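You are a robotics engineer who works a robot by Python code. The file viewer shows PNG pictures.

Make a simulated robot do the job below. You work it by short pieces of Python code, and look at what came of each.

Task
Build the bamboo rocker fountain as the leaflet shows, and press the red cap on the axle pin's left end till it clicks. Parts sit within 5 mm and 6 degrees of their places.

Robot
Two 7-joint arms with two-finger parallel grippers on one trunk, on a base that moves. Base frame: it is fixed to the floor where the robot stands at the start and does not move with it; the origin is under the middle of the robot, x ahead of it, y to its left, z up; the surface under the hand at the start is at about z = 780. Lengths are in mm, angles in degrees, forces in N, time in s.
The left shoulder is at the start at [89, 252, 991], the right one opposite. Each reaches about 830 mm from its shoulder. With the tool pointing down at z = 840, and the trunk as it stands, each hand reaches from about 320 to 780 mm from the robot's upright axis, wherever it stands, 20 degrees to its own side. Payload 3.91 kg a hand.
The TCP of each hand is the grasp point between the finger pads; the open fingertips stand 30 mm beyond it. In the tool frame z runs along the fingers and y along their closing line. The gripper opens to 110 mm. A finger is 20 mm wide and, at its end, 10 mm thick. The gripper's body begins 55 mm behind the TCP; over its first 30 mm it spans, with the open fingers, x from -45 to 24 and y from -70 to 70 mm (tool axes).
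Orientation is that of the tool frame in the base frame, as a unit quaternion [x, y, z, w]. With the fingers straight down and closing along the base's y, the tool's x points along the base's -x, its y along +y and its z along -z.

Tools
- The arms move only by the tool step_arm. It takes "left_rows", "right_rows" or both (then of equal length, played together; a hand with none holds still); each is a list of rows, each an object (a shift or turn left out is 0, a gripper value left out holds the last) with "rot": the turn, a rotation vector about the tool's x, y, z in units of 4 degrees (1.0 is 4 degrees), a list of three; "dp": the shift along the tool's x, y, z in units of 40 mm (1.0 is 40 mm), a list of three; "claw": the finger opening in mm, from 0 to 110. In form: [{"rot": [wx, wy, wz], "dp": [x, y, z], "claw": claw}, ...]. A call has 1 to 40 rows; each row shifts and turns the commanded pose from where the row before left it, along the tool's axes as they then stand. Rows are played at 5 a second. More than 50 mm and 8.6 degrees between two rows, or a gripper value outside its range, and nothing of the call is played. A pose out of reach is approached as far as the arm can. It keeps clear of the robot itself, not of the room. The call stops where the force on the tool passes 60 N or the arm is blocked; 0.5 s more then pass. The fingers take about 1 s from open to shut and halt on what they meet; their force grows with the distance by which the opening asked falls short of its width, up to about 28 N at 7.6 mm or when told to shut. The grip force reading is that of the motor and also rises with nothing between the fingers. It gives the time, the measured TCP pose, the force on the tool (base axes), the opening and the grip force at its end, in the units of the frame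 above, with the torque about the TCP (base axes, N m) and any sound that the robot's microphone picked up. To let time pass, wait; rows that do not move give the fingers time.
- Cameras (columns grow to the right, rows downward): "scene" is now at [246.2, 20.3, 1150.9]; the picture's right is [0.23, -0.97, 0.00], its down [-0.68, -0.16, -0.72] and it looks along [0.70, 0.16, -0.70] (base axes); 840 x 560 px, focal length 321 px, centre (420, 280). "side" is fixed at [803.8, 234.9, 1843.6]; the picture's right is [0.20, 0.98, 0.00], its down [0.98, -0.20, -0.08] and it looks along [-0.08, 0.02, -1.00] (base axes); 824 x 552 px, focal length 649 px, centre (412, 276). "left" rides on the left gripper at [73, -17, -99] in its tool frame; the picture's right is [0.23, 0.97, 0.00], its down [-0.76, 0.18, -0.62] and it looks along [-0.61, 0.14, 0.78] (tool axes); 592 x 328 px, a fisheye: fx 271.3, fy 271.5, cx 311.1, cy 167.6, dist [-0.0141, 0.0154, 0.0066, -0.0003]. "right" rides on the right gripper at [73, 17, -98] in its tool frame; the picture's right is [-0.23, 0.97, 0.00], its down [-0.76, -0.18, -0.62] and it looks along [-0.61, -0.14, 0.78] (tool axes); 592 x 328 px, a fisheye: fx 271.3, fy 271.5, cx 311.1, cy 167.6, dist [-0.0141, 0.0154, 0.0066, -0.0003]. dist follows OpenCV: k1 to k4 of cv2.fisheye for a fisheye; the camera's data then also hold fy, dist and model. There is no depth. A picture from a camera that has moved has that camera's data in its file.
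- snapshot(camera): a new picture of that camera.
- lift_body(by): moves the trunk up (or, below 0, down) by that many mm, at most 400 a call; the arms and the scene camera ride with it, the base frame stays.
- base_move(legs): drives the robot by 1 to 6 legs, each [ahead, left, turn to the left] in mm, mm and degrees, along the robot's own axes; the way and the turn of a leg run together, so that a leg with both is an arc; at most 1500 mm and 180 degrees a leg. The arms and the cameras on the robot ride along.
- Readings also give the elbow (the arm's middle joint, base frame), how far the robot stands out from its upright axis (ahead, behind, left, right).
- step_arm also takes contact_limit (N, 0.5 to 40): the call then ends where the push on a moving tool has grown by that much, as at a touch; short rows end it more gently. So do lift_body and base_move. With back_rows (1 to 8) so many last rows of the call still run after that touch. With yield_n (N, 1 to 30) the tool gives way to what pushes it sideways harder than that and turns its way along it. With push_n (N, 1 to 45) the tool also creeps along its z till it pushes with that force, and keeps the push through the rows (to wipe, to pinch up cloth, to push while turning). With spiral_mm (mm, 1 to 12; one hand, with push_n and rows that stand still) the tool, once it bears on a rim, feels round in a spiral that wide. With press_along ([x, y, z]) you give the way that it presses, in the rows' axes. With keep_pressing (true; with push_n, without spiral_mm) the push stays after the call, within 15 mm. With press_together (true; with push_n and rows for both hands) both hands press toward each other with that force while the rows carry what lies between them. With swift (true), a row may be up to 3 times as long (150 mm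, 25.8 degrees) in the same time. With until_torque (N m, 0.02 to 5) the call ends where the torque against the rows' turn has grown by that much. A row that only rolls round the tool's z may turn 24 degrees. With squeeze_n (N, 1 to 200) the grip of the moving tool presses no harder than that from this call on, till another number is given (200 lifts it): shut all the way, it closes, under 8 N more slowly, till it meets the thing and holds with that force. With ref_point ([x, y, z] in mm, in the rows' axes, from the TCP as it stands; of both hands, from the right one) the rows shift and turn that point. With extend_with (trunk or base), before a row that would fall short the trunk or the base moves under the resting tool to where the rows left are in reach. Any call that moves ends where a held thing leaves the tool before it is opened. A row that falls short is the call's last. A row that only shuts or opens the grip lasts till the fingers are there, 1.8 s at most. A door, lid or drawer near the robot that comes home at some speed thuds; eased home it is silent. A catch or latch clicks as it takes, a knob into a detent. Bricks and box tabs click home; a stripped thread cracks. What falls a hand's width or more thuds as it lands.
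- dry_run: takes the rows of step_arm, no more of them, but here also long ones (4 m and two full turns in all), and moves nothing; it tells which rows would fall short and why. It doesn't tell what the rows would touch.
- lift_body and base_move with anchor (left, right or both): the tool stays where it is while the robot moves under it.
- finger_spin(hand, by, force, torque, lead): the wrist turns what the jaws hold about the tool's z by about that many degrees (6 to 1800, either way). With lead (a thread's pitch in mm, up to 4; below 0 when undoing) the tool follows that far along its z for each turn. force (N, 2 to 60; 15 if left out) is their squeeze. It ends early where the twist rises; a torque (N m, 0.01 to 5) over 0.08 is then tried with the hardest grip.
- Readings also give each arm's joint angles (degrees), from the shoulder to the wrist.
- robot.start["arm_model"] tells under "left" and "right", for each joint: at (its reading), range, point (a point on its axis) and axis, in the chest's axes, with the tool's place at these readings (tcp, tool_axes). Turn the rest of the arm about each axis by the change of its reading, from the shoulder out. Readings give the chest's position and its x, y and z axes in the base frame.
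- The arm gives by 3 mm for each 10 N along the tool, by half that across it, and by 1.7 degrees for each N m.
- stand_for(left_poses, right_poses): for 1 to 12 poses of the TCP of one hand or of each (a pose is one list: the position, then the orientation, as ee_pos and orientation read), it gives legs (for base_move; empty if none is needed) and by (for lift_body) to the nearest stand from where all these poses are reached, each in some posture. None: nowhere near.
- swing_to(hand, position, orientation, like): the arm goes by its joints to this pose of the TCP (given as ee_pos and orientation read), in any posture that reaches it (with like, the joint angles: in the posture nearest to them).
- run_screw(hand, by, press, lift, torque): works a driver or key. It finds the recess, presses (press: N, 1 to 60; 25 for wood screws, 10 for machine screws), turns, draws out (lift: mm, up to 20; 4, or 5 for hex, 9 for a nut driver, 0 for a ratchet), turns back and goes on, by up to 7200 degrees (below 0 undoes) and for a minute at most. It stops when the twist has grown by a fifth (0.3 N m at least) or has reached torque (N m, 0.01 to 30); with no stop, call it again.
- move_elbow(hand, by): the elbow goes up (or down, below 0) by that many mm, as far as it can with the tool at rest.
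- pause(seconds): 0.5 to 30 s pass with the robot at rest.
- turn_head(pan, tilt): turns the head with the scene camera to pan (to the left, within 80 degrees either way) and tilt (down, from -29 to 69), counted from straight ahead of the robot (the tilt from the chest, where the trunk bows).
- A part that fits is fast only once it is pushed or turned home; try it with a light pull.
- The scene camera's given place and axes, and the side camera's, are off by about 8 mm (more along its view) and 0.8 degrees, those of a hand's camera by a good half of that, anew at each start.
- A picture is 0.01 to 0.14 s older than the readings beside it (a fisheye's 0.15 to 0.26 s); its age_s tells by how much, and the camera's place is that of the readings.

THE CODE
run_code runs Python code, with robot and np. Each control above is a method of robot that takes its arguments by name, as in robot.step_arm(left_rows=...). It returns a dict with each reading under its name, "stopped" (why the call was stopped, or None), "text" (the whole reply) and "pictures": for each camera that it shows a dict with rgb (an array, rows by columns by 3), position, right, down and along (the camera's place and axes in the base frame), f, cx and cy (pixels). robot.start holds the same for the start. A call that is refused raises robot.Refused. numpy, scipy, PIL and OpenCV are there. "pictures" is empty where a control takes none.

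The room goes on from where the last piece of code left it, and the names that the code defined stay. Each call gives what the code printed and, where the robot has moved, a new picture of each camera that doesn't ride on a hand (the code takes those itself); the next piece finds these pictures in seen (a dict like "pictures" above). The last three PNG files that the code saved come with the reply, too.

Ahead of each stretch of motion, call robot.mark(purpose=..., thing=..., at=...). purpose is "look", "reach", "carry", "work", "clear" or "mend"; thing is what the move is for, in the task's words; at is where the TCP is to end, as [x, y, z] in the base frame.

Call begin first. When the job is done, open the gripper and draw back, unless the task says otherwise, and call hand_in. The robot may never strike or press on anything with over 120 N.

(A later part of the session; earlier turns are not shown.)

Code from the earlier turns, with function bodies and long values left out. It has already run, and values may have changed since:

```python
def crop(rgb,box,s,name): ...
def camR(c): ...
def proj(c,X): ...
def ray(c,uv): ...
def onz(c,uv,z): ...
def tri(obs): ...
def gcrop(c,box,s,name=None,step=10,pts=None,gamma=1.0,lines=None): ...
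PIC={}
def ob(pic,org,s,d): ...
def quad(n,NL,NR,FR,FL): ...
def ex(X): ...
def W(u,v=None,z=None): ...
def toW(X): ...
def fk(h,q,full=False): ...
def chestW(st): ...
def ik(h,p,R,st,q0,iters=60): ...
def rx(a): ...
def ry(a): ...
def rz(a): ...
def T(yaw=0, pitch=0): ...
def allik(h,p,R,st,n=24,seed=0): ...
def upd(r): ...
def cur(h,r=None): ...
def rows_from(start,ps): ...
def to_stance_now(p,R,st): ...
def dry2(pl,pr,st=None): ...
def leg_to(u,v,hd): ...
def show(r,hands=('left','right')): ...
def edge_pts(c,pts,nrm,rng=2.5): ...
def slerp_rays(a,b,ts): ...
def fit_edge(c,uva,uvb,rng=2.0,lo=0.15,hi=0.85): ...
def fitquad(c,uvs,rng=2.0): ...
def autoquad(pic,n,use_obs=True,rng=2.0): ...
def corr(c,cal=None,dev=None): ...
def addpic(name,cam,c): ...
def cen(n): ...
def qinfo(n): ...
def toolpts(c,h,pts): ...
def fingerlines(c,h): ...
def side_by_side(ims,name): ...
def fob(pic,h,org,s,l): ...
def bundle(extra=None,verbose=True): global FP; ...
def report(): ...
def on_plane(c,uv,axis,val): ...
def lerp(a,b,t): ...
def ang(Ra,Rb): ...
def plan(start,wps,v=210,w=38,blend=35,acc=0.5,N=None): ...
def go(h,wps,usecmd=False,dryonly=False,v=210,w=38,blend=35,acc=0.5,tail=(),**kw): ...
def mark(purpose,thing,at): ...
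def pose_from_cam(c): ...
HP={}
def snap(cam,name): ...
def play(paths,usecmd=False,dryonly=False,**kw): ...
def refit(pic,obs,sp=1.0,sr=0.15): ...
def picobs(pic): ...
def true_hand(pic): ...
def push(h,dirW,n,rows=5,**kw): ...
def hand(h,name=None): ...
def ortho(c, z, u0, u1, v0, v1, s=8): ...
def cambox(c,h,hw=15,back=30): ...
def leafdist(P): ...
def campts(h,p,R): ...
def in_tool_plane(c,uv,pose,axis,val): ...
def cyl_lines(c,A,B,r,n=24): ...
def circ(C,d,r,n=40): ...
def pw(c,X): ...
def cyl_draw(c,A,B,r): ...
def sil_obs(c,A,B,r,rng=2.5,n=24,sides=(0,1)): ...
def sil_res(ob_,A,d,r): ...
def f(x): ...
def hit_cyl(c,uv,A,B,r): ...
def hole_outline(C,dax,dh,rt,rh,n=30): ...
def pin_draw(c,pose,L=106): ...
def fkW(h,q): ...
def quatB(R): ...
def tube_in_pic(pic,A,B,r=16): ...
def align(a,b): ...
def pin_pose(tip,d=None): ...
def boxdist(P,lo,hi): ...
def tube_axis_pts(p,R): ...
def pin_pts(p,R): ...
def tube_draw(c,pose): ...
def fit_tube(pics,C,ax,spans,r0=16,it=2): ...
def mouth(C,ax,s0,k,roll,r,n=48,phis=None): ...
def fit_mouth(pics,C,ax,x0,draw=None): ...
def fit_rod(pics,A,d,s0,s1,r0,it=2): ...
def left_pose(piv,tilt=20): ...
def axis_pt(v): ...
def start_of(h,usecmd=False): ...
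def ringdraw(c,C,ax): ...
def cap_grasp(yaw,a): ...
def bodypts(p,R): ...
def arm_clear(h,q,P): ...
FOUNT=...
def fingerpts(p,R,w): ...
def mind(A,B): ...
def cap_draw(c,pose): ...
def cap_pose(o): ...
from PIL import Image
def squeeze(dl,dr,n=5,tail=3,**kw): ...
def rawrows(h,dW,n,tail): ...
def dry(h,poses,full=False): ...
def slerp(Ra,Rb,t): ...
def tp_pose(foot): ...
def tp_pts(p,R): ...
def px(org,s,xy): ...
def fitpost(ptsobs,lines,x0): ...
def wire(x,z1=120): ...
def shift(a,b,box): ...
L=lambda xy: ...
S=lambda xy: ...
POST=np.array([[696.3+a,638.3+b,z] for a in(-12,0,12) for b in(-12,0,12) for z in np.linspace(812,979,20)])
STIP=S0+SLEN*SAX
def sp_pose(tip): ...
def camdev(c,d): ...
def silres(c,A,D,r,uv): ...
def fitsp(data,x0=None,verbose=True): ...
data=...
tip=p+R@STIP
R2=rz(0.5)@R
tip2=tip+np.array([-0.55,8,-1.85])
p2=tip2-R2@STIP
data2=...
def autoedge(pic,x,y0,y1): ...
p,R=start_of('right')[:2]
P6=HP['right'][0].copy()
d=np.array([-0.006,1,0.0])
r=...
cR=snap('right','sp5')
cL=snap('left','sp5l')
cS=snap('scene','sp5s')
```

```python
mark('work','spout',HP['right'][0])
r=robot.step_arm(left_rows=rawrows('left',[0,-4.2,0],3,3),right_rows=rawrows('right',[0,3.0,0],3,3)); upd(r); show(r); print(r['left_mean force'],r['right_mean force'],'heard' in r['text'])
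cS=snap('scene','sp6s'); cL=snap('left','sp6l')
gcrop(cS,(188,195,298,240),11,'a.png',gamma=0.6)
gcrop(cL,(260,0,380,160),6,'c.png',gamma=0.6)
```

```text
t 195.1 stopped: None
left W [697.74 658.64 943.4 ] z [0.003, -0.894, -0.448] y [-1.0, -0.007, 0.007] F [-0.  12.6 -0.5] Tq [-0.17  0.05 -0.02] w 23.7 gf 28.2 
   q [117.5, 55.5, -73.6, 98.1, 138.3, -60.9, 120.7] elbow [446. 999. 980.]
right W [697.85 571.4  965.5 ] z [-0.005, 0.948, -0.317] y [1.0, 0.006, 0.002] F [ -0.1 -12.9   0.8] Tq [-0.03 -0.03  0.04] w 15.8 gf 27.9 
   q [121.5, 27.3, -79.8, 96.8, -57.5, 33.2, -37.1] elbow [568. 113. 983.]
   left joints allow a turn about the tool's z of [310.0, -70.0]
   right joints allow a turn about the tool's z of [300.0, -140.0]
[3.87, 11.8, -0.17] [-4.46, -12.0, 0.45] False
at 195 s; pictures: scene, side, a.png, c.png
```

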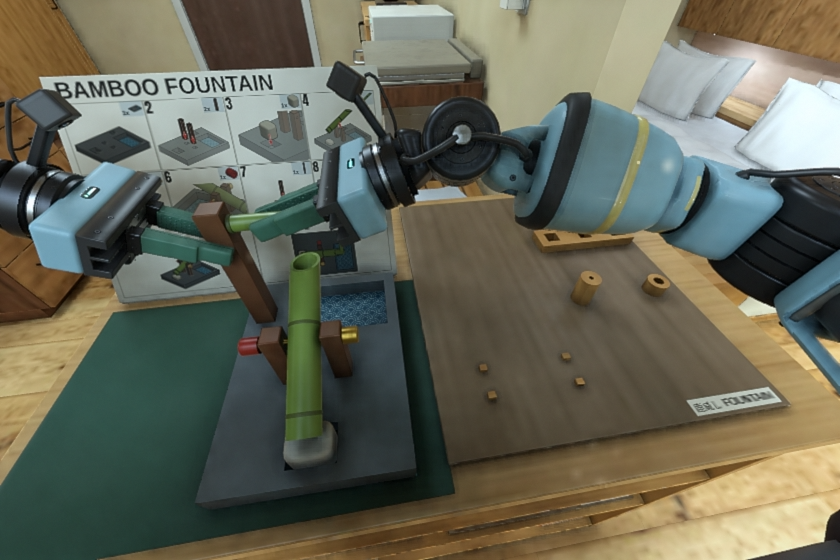

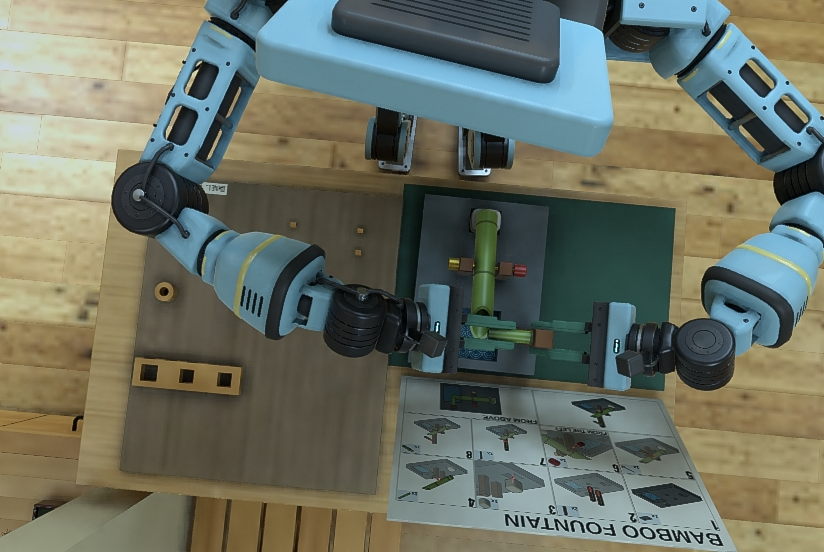

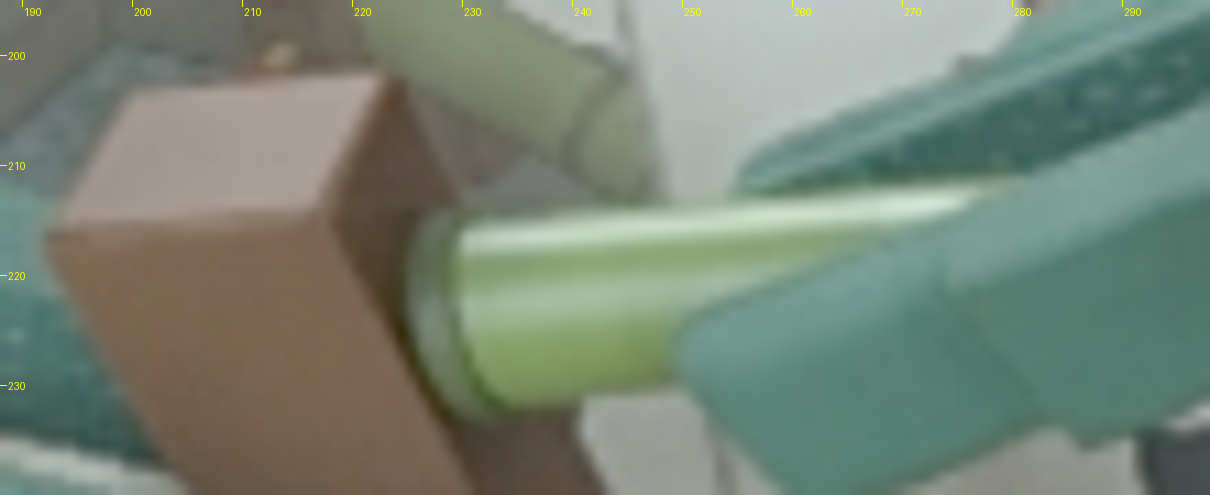

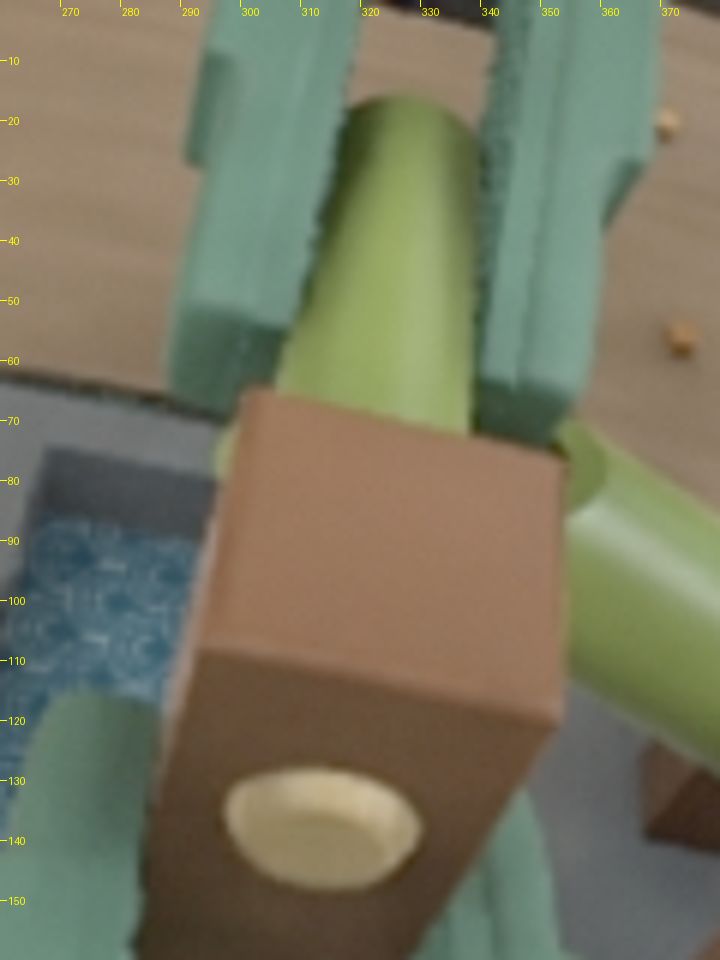

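```python
pl,Rl=start_of('left')[:2]; pr,Rr=start_of('right')[:2]
pl1=pl+[0,4.0,0]; pr1=pr+[0,-5.3,0]
PL=[(pl+(pl1-pl)*t,Rl,0) for t in (0.4,0.8,1)]+[(pl1,Rl,0)]*4+[(pl1,Rl,50)]*3
PR=[(pr+(pr1-pr)*t,Rr,0) for t in (0.4,0.8,1)]+[(pr1,Rr,0)]+[(pr1,Rr,44)]*3
LE=np.array([665.,790,1000]); RE=np.array([668.,430,1005])
PL+=list(plan((pl1,Rl,50),[(pl1+[0,48,14],Rl,50,20),(LE,Rl,60)],v=150))
PR+=list(plan((pr1,Rr,44),[(pr1+[0,-48,10],Rr,44,18),(RE,Rr,60)],v=130))
SP=np.array([[697,v,960.5] for v in np.linspace(565,652,20)])
for h,PP in (('left',PL),('right',PR)):
    for p,R,cw in PP[6:]:
        P=np.vstack([campts(h,p,R),bodypts(p,R),fingerpts(p,R,max(cw,24))])
        print(h,np.round(p),round(float(cw)),'leaf',np.round(np.min(leafdist(P))),'fount',np.round(mind(P,FOUNT)),'post',np.round(mind(P,POST)),'spout axis',np.round(mind(P,SP)))
play({'left':PL,'right':PR},dryonly=True)
```

```text
left [697. 663. 944.] 0 leaf 132.0 fount 57.0 post 4.0 spout axis 17.0
left [697. 663. 944.] 50 leaf 126.0 fount 57.0 post 13.0 spout axis 27.0
left [697. 663. 944.] 50 leaf 126.0 fount 57.0 post 13.0 spout axis 27.0
left [697. 663. 944.] 50 leaf 126.0 fount 57.0 post 13.0 spout axis 27.0
left [697. 668. 945.] 50 leaf 127.0 fount 62.0 post 12.0 spout axis 27.0
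left [697. 682. 950.] 50 leaf 131.0 fount 77.0 post 12.0 spout axis 29.0
left [696. 706. 957.] 50 leaf 138.0 fount 99.0 post 27.0 spout axis 34.0
left [689. 730. 968.] 52 leaf 151.0 fount 118.0 post 49.0 spout axis 51.0
left [680. 753. 980.] 55 leaf 166.0 fount 138.0 post 71.0 spout axis 72.0
left [672. 773. 991.] 58 leaf 180.0 fount 159.0 post 92.0 spout axis 94.0
left [667. 786. 998.] 59 leaf 188.0 fount 172.0 post 105.0 spout axis 108.0
left [ 665.  790. 1000.] 60 leaf 191.0 fount 176.0 post 110.0 spout axis 112.0
right [697. 567. 965.] 44 leaf 115.0 fount 32.0 post 29.0 spout axis 22.0
right [697. 563. 966.] 44 leaf 115.0 fount 31.0 post 33.0 spout axis 23.0
right [697. 550. 969.] 44 leaf 115.0 fount 29.0 post 45.0 spout axis 23.0
right [697. 530. 973.] 44 leaf 115.0 fount 33.0 post 66.0 spout axis 25.0
right [693. 507. 979.] 46 leaf 121.0 fount 45.0 post 88.0 spout axis 37.0
right [686. 486. 986.] 50 leaf 133.0 fount 63.0 post 109.0 spout axis 56.0
right [679. 465. 993.] 54 leaf 148.0 fount 84.0 post 131.0 spout axis 77.0
right [ 673.  445. 1000.] 57 leaf 155.0 fount 103.0 post 151.0 spout axis 96.0
right [ 669.  434. 1004.] 59 leaf 159.0 fount 113.0 post 163.0 spout axis 108.0
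right [ 668.  430. 1005.] 60 leaf 160.0 fount 116.0 post 167.0 spout axis 112.0
18 rows: every row is in reach
at 195 s; pictures: scene, side
```

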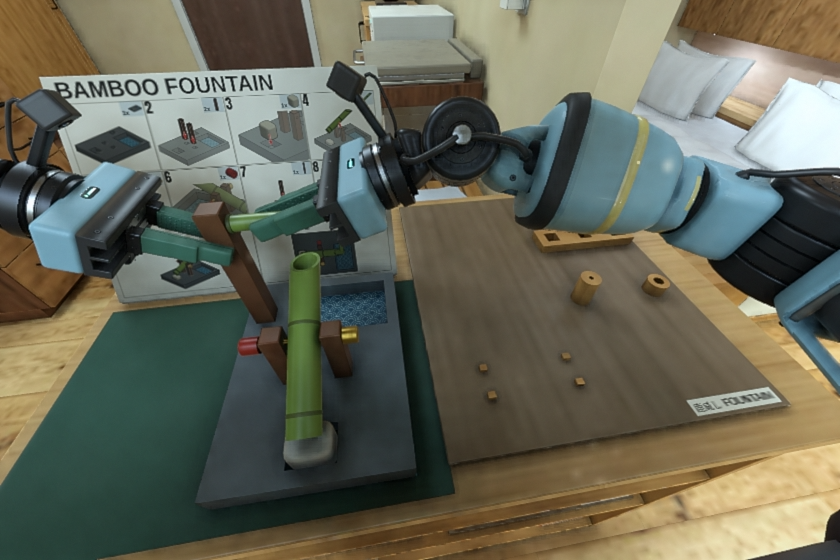

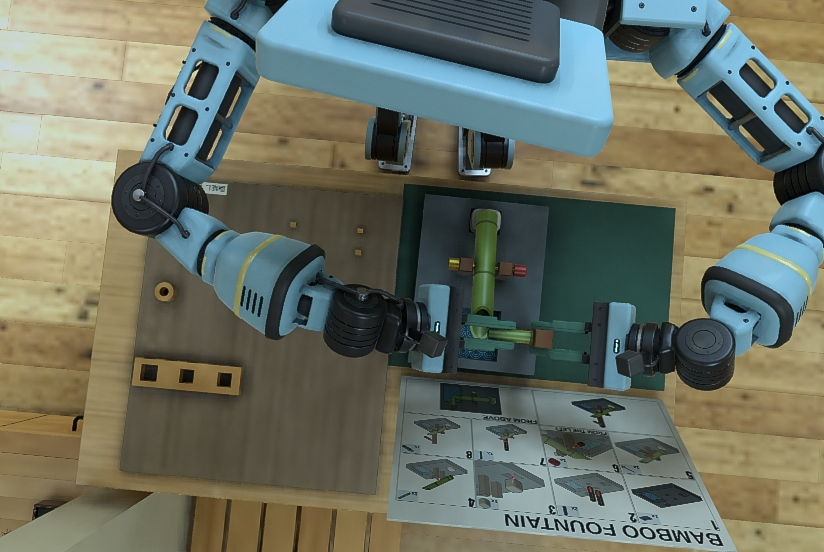

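```python
mark('clear','spout',RE)
r=play({'left':PL+[PL[-1]]*3,'right':PR}); print('heard' in r['text'])
cR=snap('right','fin_r'); cL=snap('left','fin_l'); cS=snap('scene','fin_s'); cD=snap('side','fin_d')
gcrop(cS,(170,160,430,510),3,'a.png',gamma=0.7)
Image.fromarray(cR['rgb']).resize((1184,656),Image.LANCZOS).save('b.png')
Image.fromarray(cL['rgb']).resize((1184,656),Image.LANCZOS).save('c.png')
```

```text
left n 21 at [ 664.42  783.98 1001.02] err [-0.58 -6.02  1.02] rot [ 0.39 -0.34 -0.12] reading-cam [ 1.08 -0.37 -0.02]
right n 21 at [ 667.67  434.33 1004.51] err [-0.33  4.33 -0.49] rot [ 0.14 -0.2   0.21] reading-cam [ 1.16 -1.07 -0.51]
t 199.6 stopped: None
left W [ 665.5   783.61 1001.  ] z [0.004, -0.89, -0.455] y [-1.0, -0.005, 0.001] F [ 0.2 -0.4  0.2] Tq [ 0.03  0.02 -0.02] w 59.0 gf 0.1 
   q [120.5, 68.5, -67.9, 93.5, 145.9, -78.7, 116.3] elbow [ 381. 1037.  997.]
right W [ 668.83  433.26 1004.  ] z [-0.006, 0.95, -0.314] y [1.0, 0.008, 0.006] F [-1.   0.3  0. ] Tq [ 0.   -0.01 -0.02] w 59.9 gf 0.0 
   q [119.6, 49.1, -70.6, 109.9, -48.0, 43.7, -42.0] elbow [504.   5. 982.]
   left joints allow a turn about the tool's z of [310.0, -60.0]
   right joints allow a turn about the tool's z of [270.0, -140.0]
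False
at 200 s; pictures: scene, side, a.png, b.png, c.png
```

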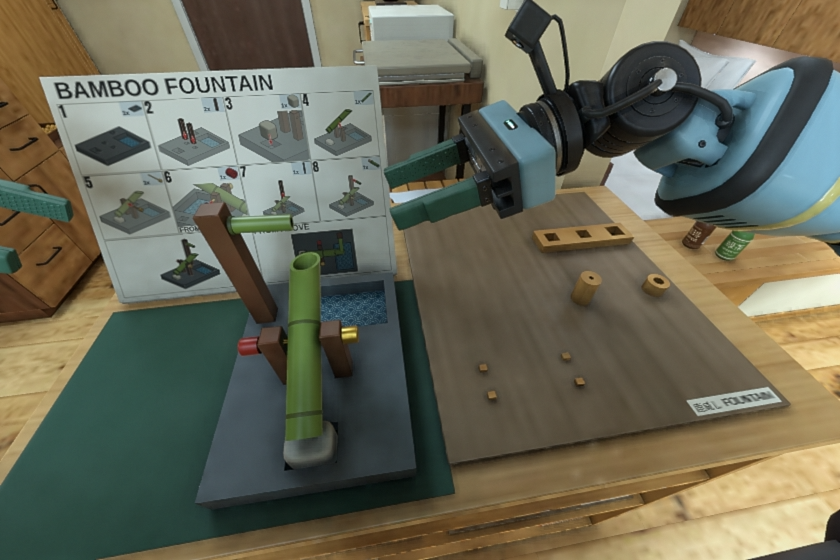

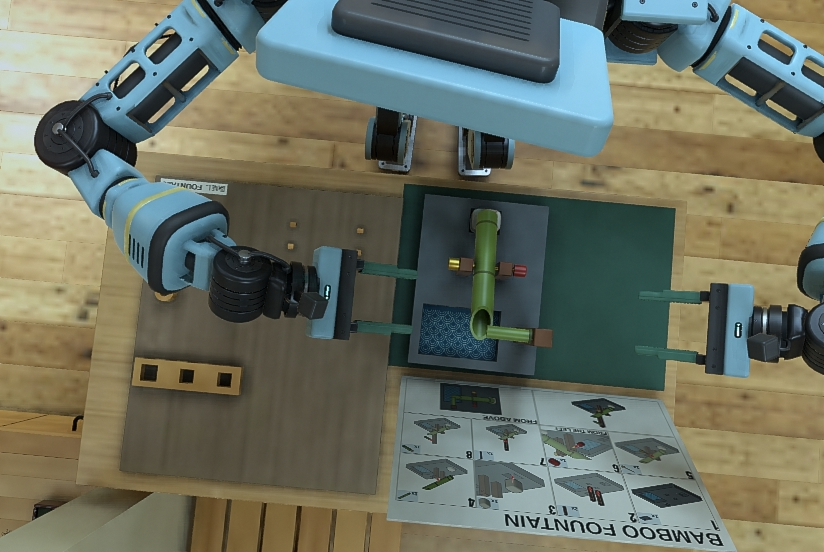

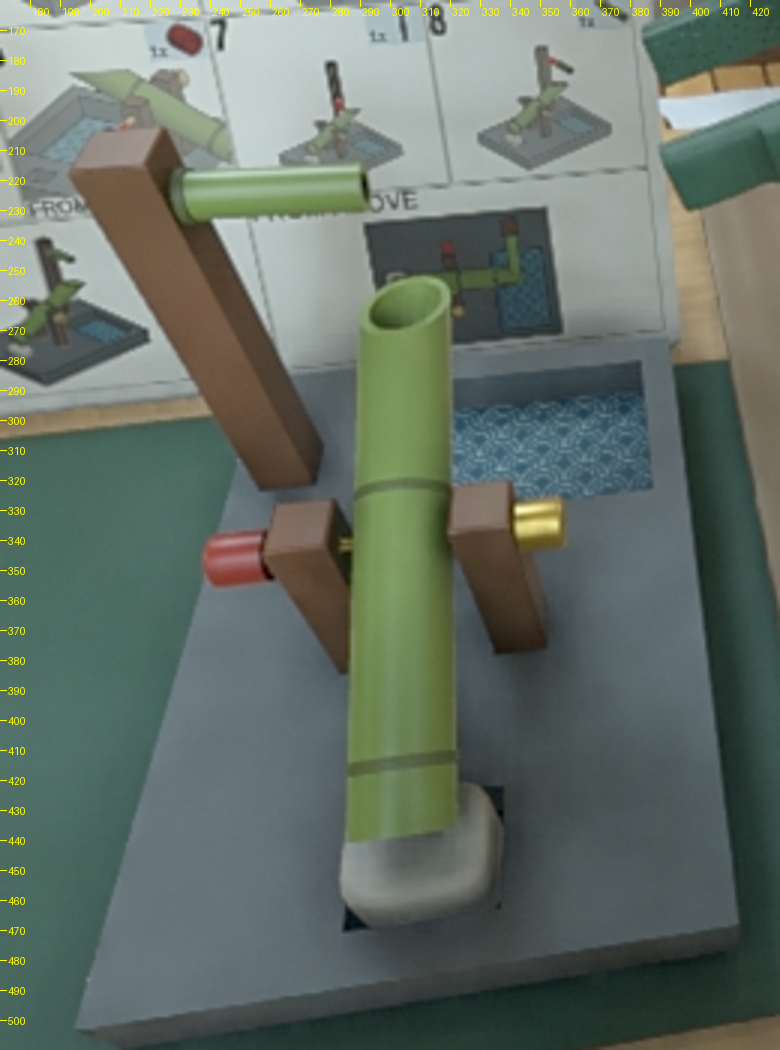

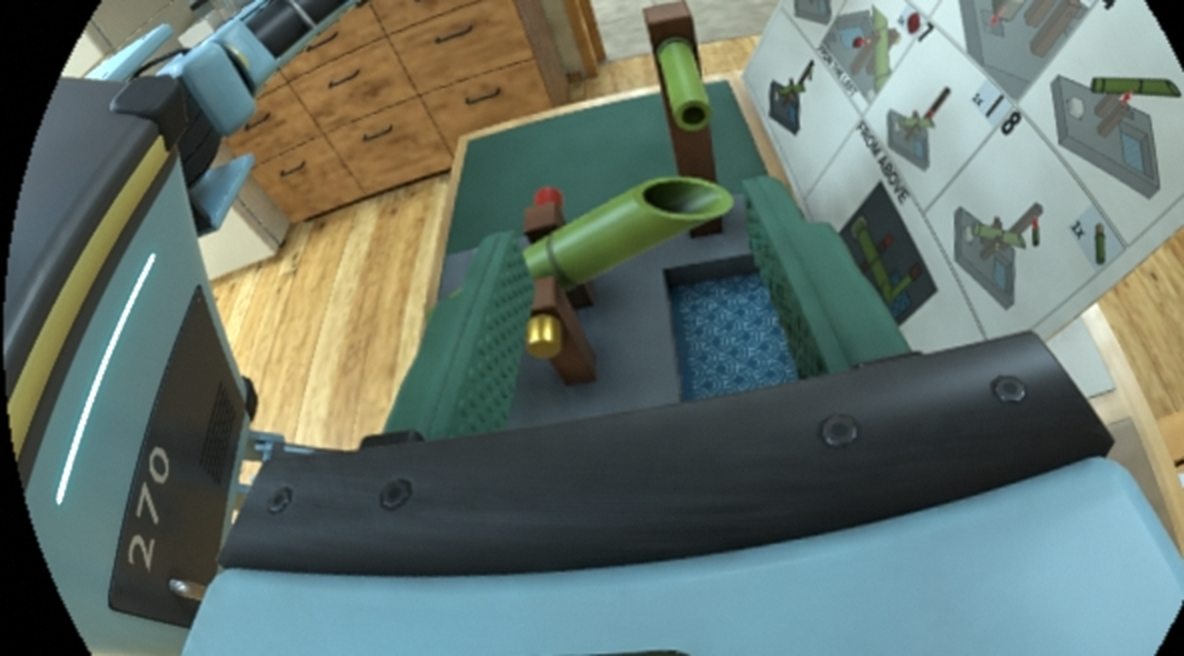

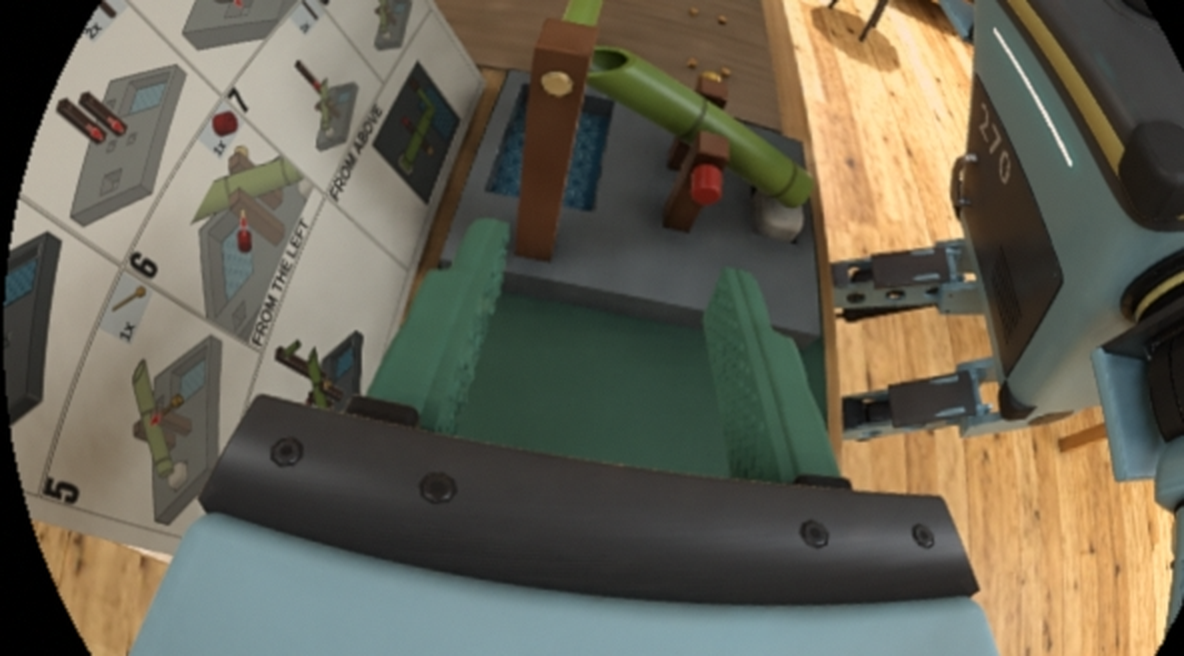

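```python
r=robot.pause(seconds=5); print('heard' in r['text'])
cR=snap('right','fin2_r'); cL=snap('left','fin2_l'); cS=snap('scene','fin2_s'); cD=snap('side','fin2_d')
print('change in 5 s', shift(PIC['fin_s'],cS,(235,208,300,240)), shift(PIC['fin_s'],cS,(188,198,232,240)))
gcrop(cS,(188,195,298,240),11,'a.png',gamma=0.6)
gcrop(cR,(310,0,375,125),9,'b.png',gamma=0.6)
gcrop(cD,(440,198,560,352),7,'c.png',gamma=0.6)
```

```text
False
change in 5 s [0.02 0.  ] [-0.02 -0.01]
at 205 s; pictures: scene, side, a.png, b.png, c.png
```

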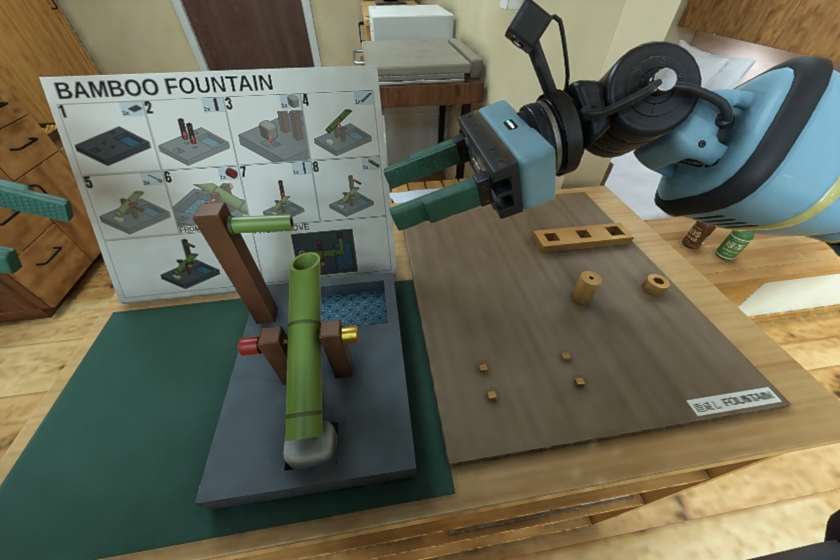

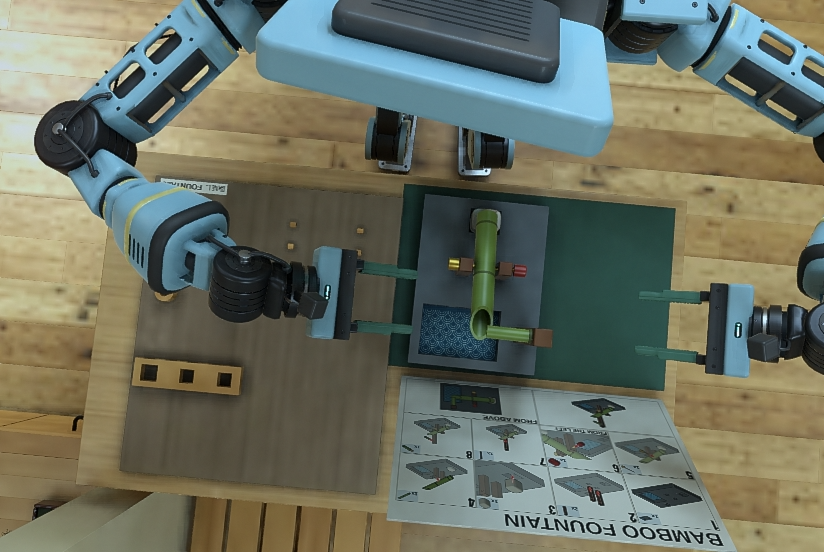

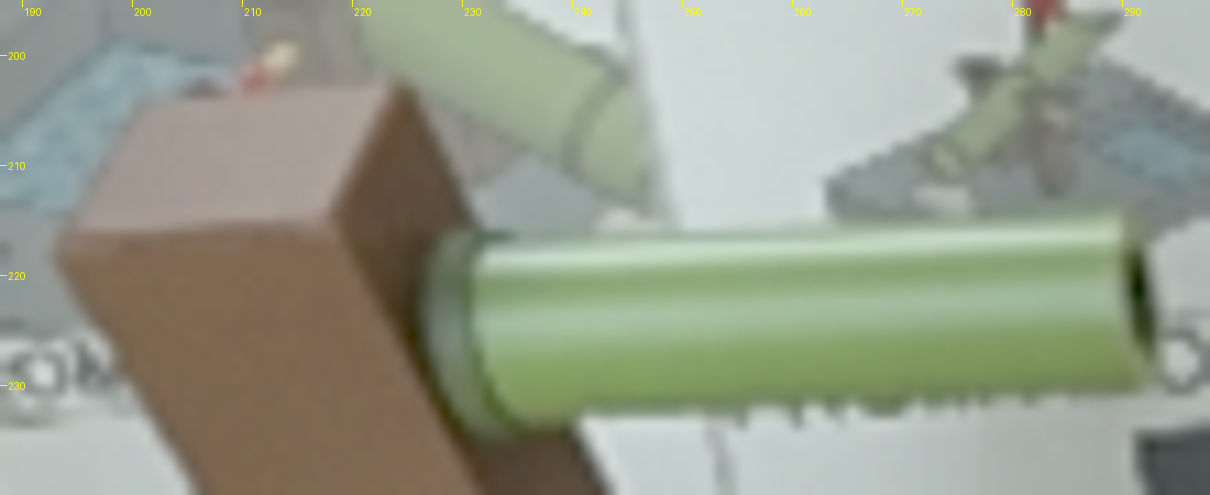

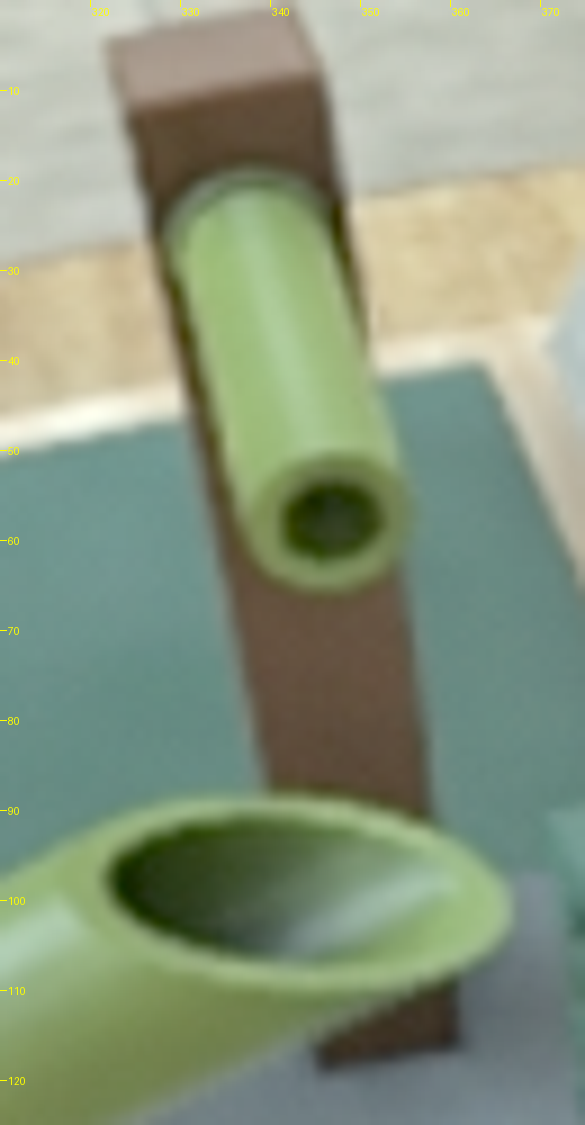

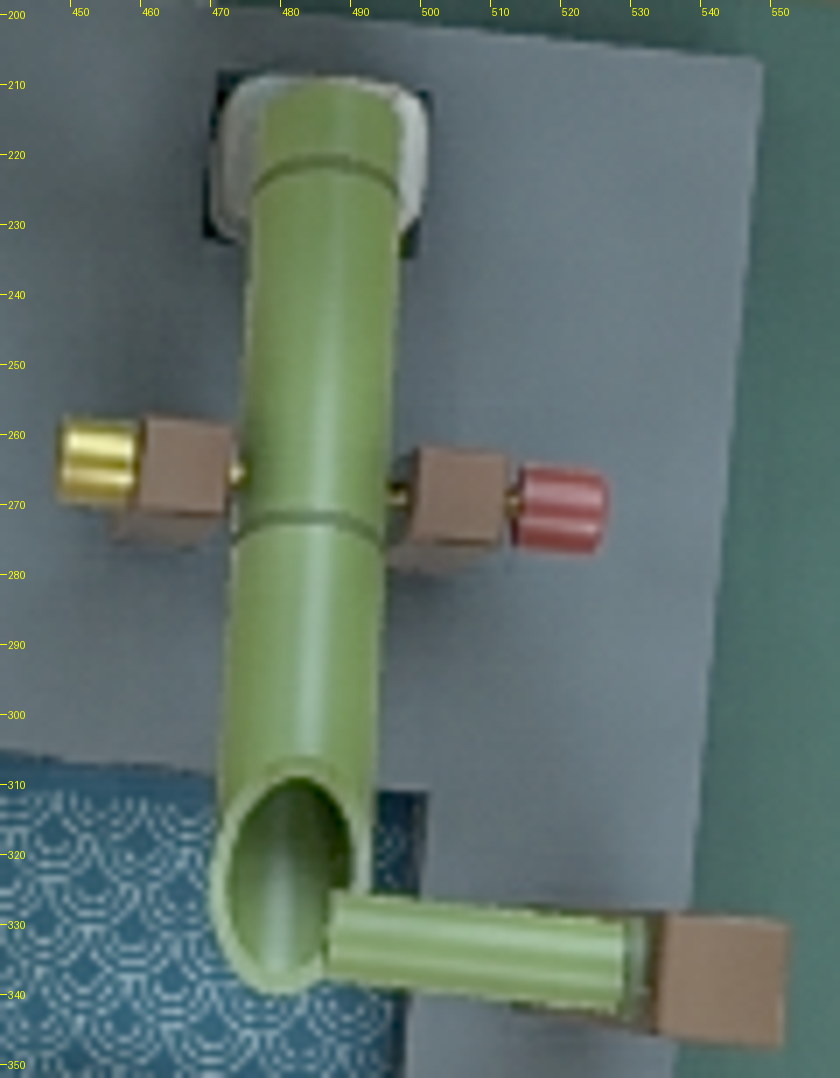

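```python
s=corr(cS); d=corr(cD); c=corr(cR)
S=lambda xy: px((188,195),11,xy); Rr_=lambda xy: px((310,0),9,xy); D=lambda xy: px((440,198),7,xy)
def tw(o): X,e=tri(o); return np.round(toW(X),1),np.round(np.abs(e).max(),1)
print('spout end',tw([(s,S((1137,298))),(c,Rr_((329,522))),(d,D((328,936)))]))
print('post NR',tw([(s,S((332,230))),(c,Rr_((130,113))),(d,D((663,910)))]),'FR',tw([(s,S((404,82))),(c,Rr_((323,72))),(d,D((657,1035)))]))
print('collar',np.round(toW(on_plane(s,S((484,330)),2,959.6)),1) if False else '')
def onz(cam,uv,z):
    o=toW(cam['position']); dd=toW(np.array(cam['position'])+ray(cam,uv))-o
    return np.round(o+dd*(z-o[2])/dd[2],1)
print('right post top',onz(d,D((187,465)),893),'left post top',onz(d,D((460,496)),893))
print('sockets',cen('sr'),cen('sl'))
print('tube at pin',onz(d,D((317,482)),880.3),'rear',onz(d,D((326,195)),853),'mouth',onz(d,D((291,880)),912))
print('pin head',onz(d,D((98,461)),880.3),'cap',onz(d,D((563,510)),880.3))
print('stone',onz(d,D((321,160)),828), cen('pk'))
```

```text
spout end (array([695.3, 565.9, 957.8]), np.float64(0.3))
post NR (array([684.7, 626.2, 979. ]), np.float64(0.8)) FR (array([707.7, 626.7, 979.4]), np.float64(0.2))
collar 
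right post top [600.6 535.  893. ] left post top [601.3 592.4 893. ]
sockets [601.02 534.68 811.94] [601.17 592.67 811.94]
tube at pin [600.1 563.7 880.3] rear [534.4 562.7 853. ] mouth [684.8 562.6 912. ]
pin head [600.4 517.1 880.3] cap [600.8 616.1 880.3]
stone [522.6 563.4 828. ] [521.45 563.99 811.92]
at 205 s; pictures: none, as the robot has not moved
```

Request:
hand_in()

```text
Handed in.
```

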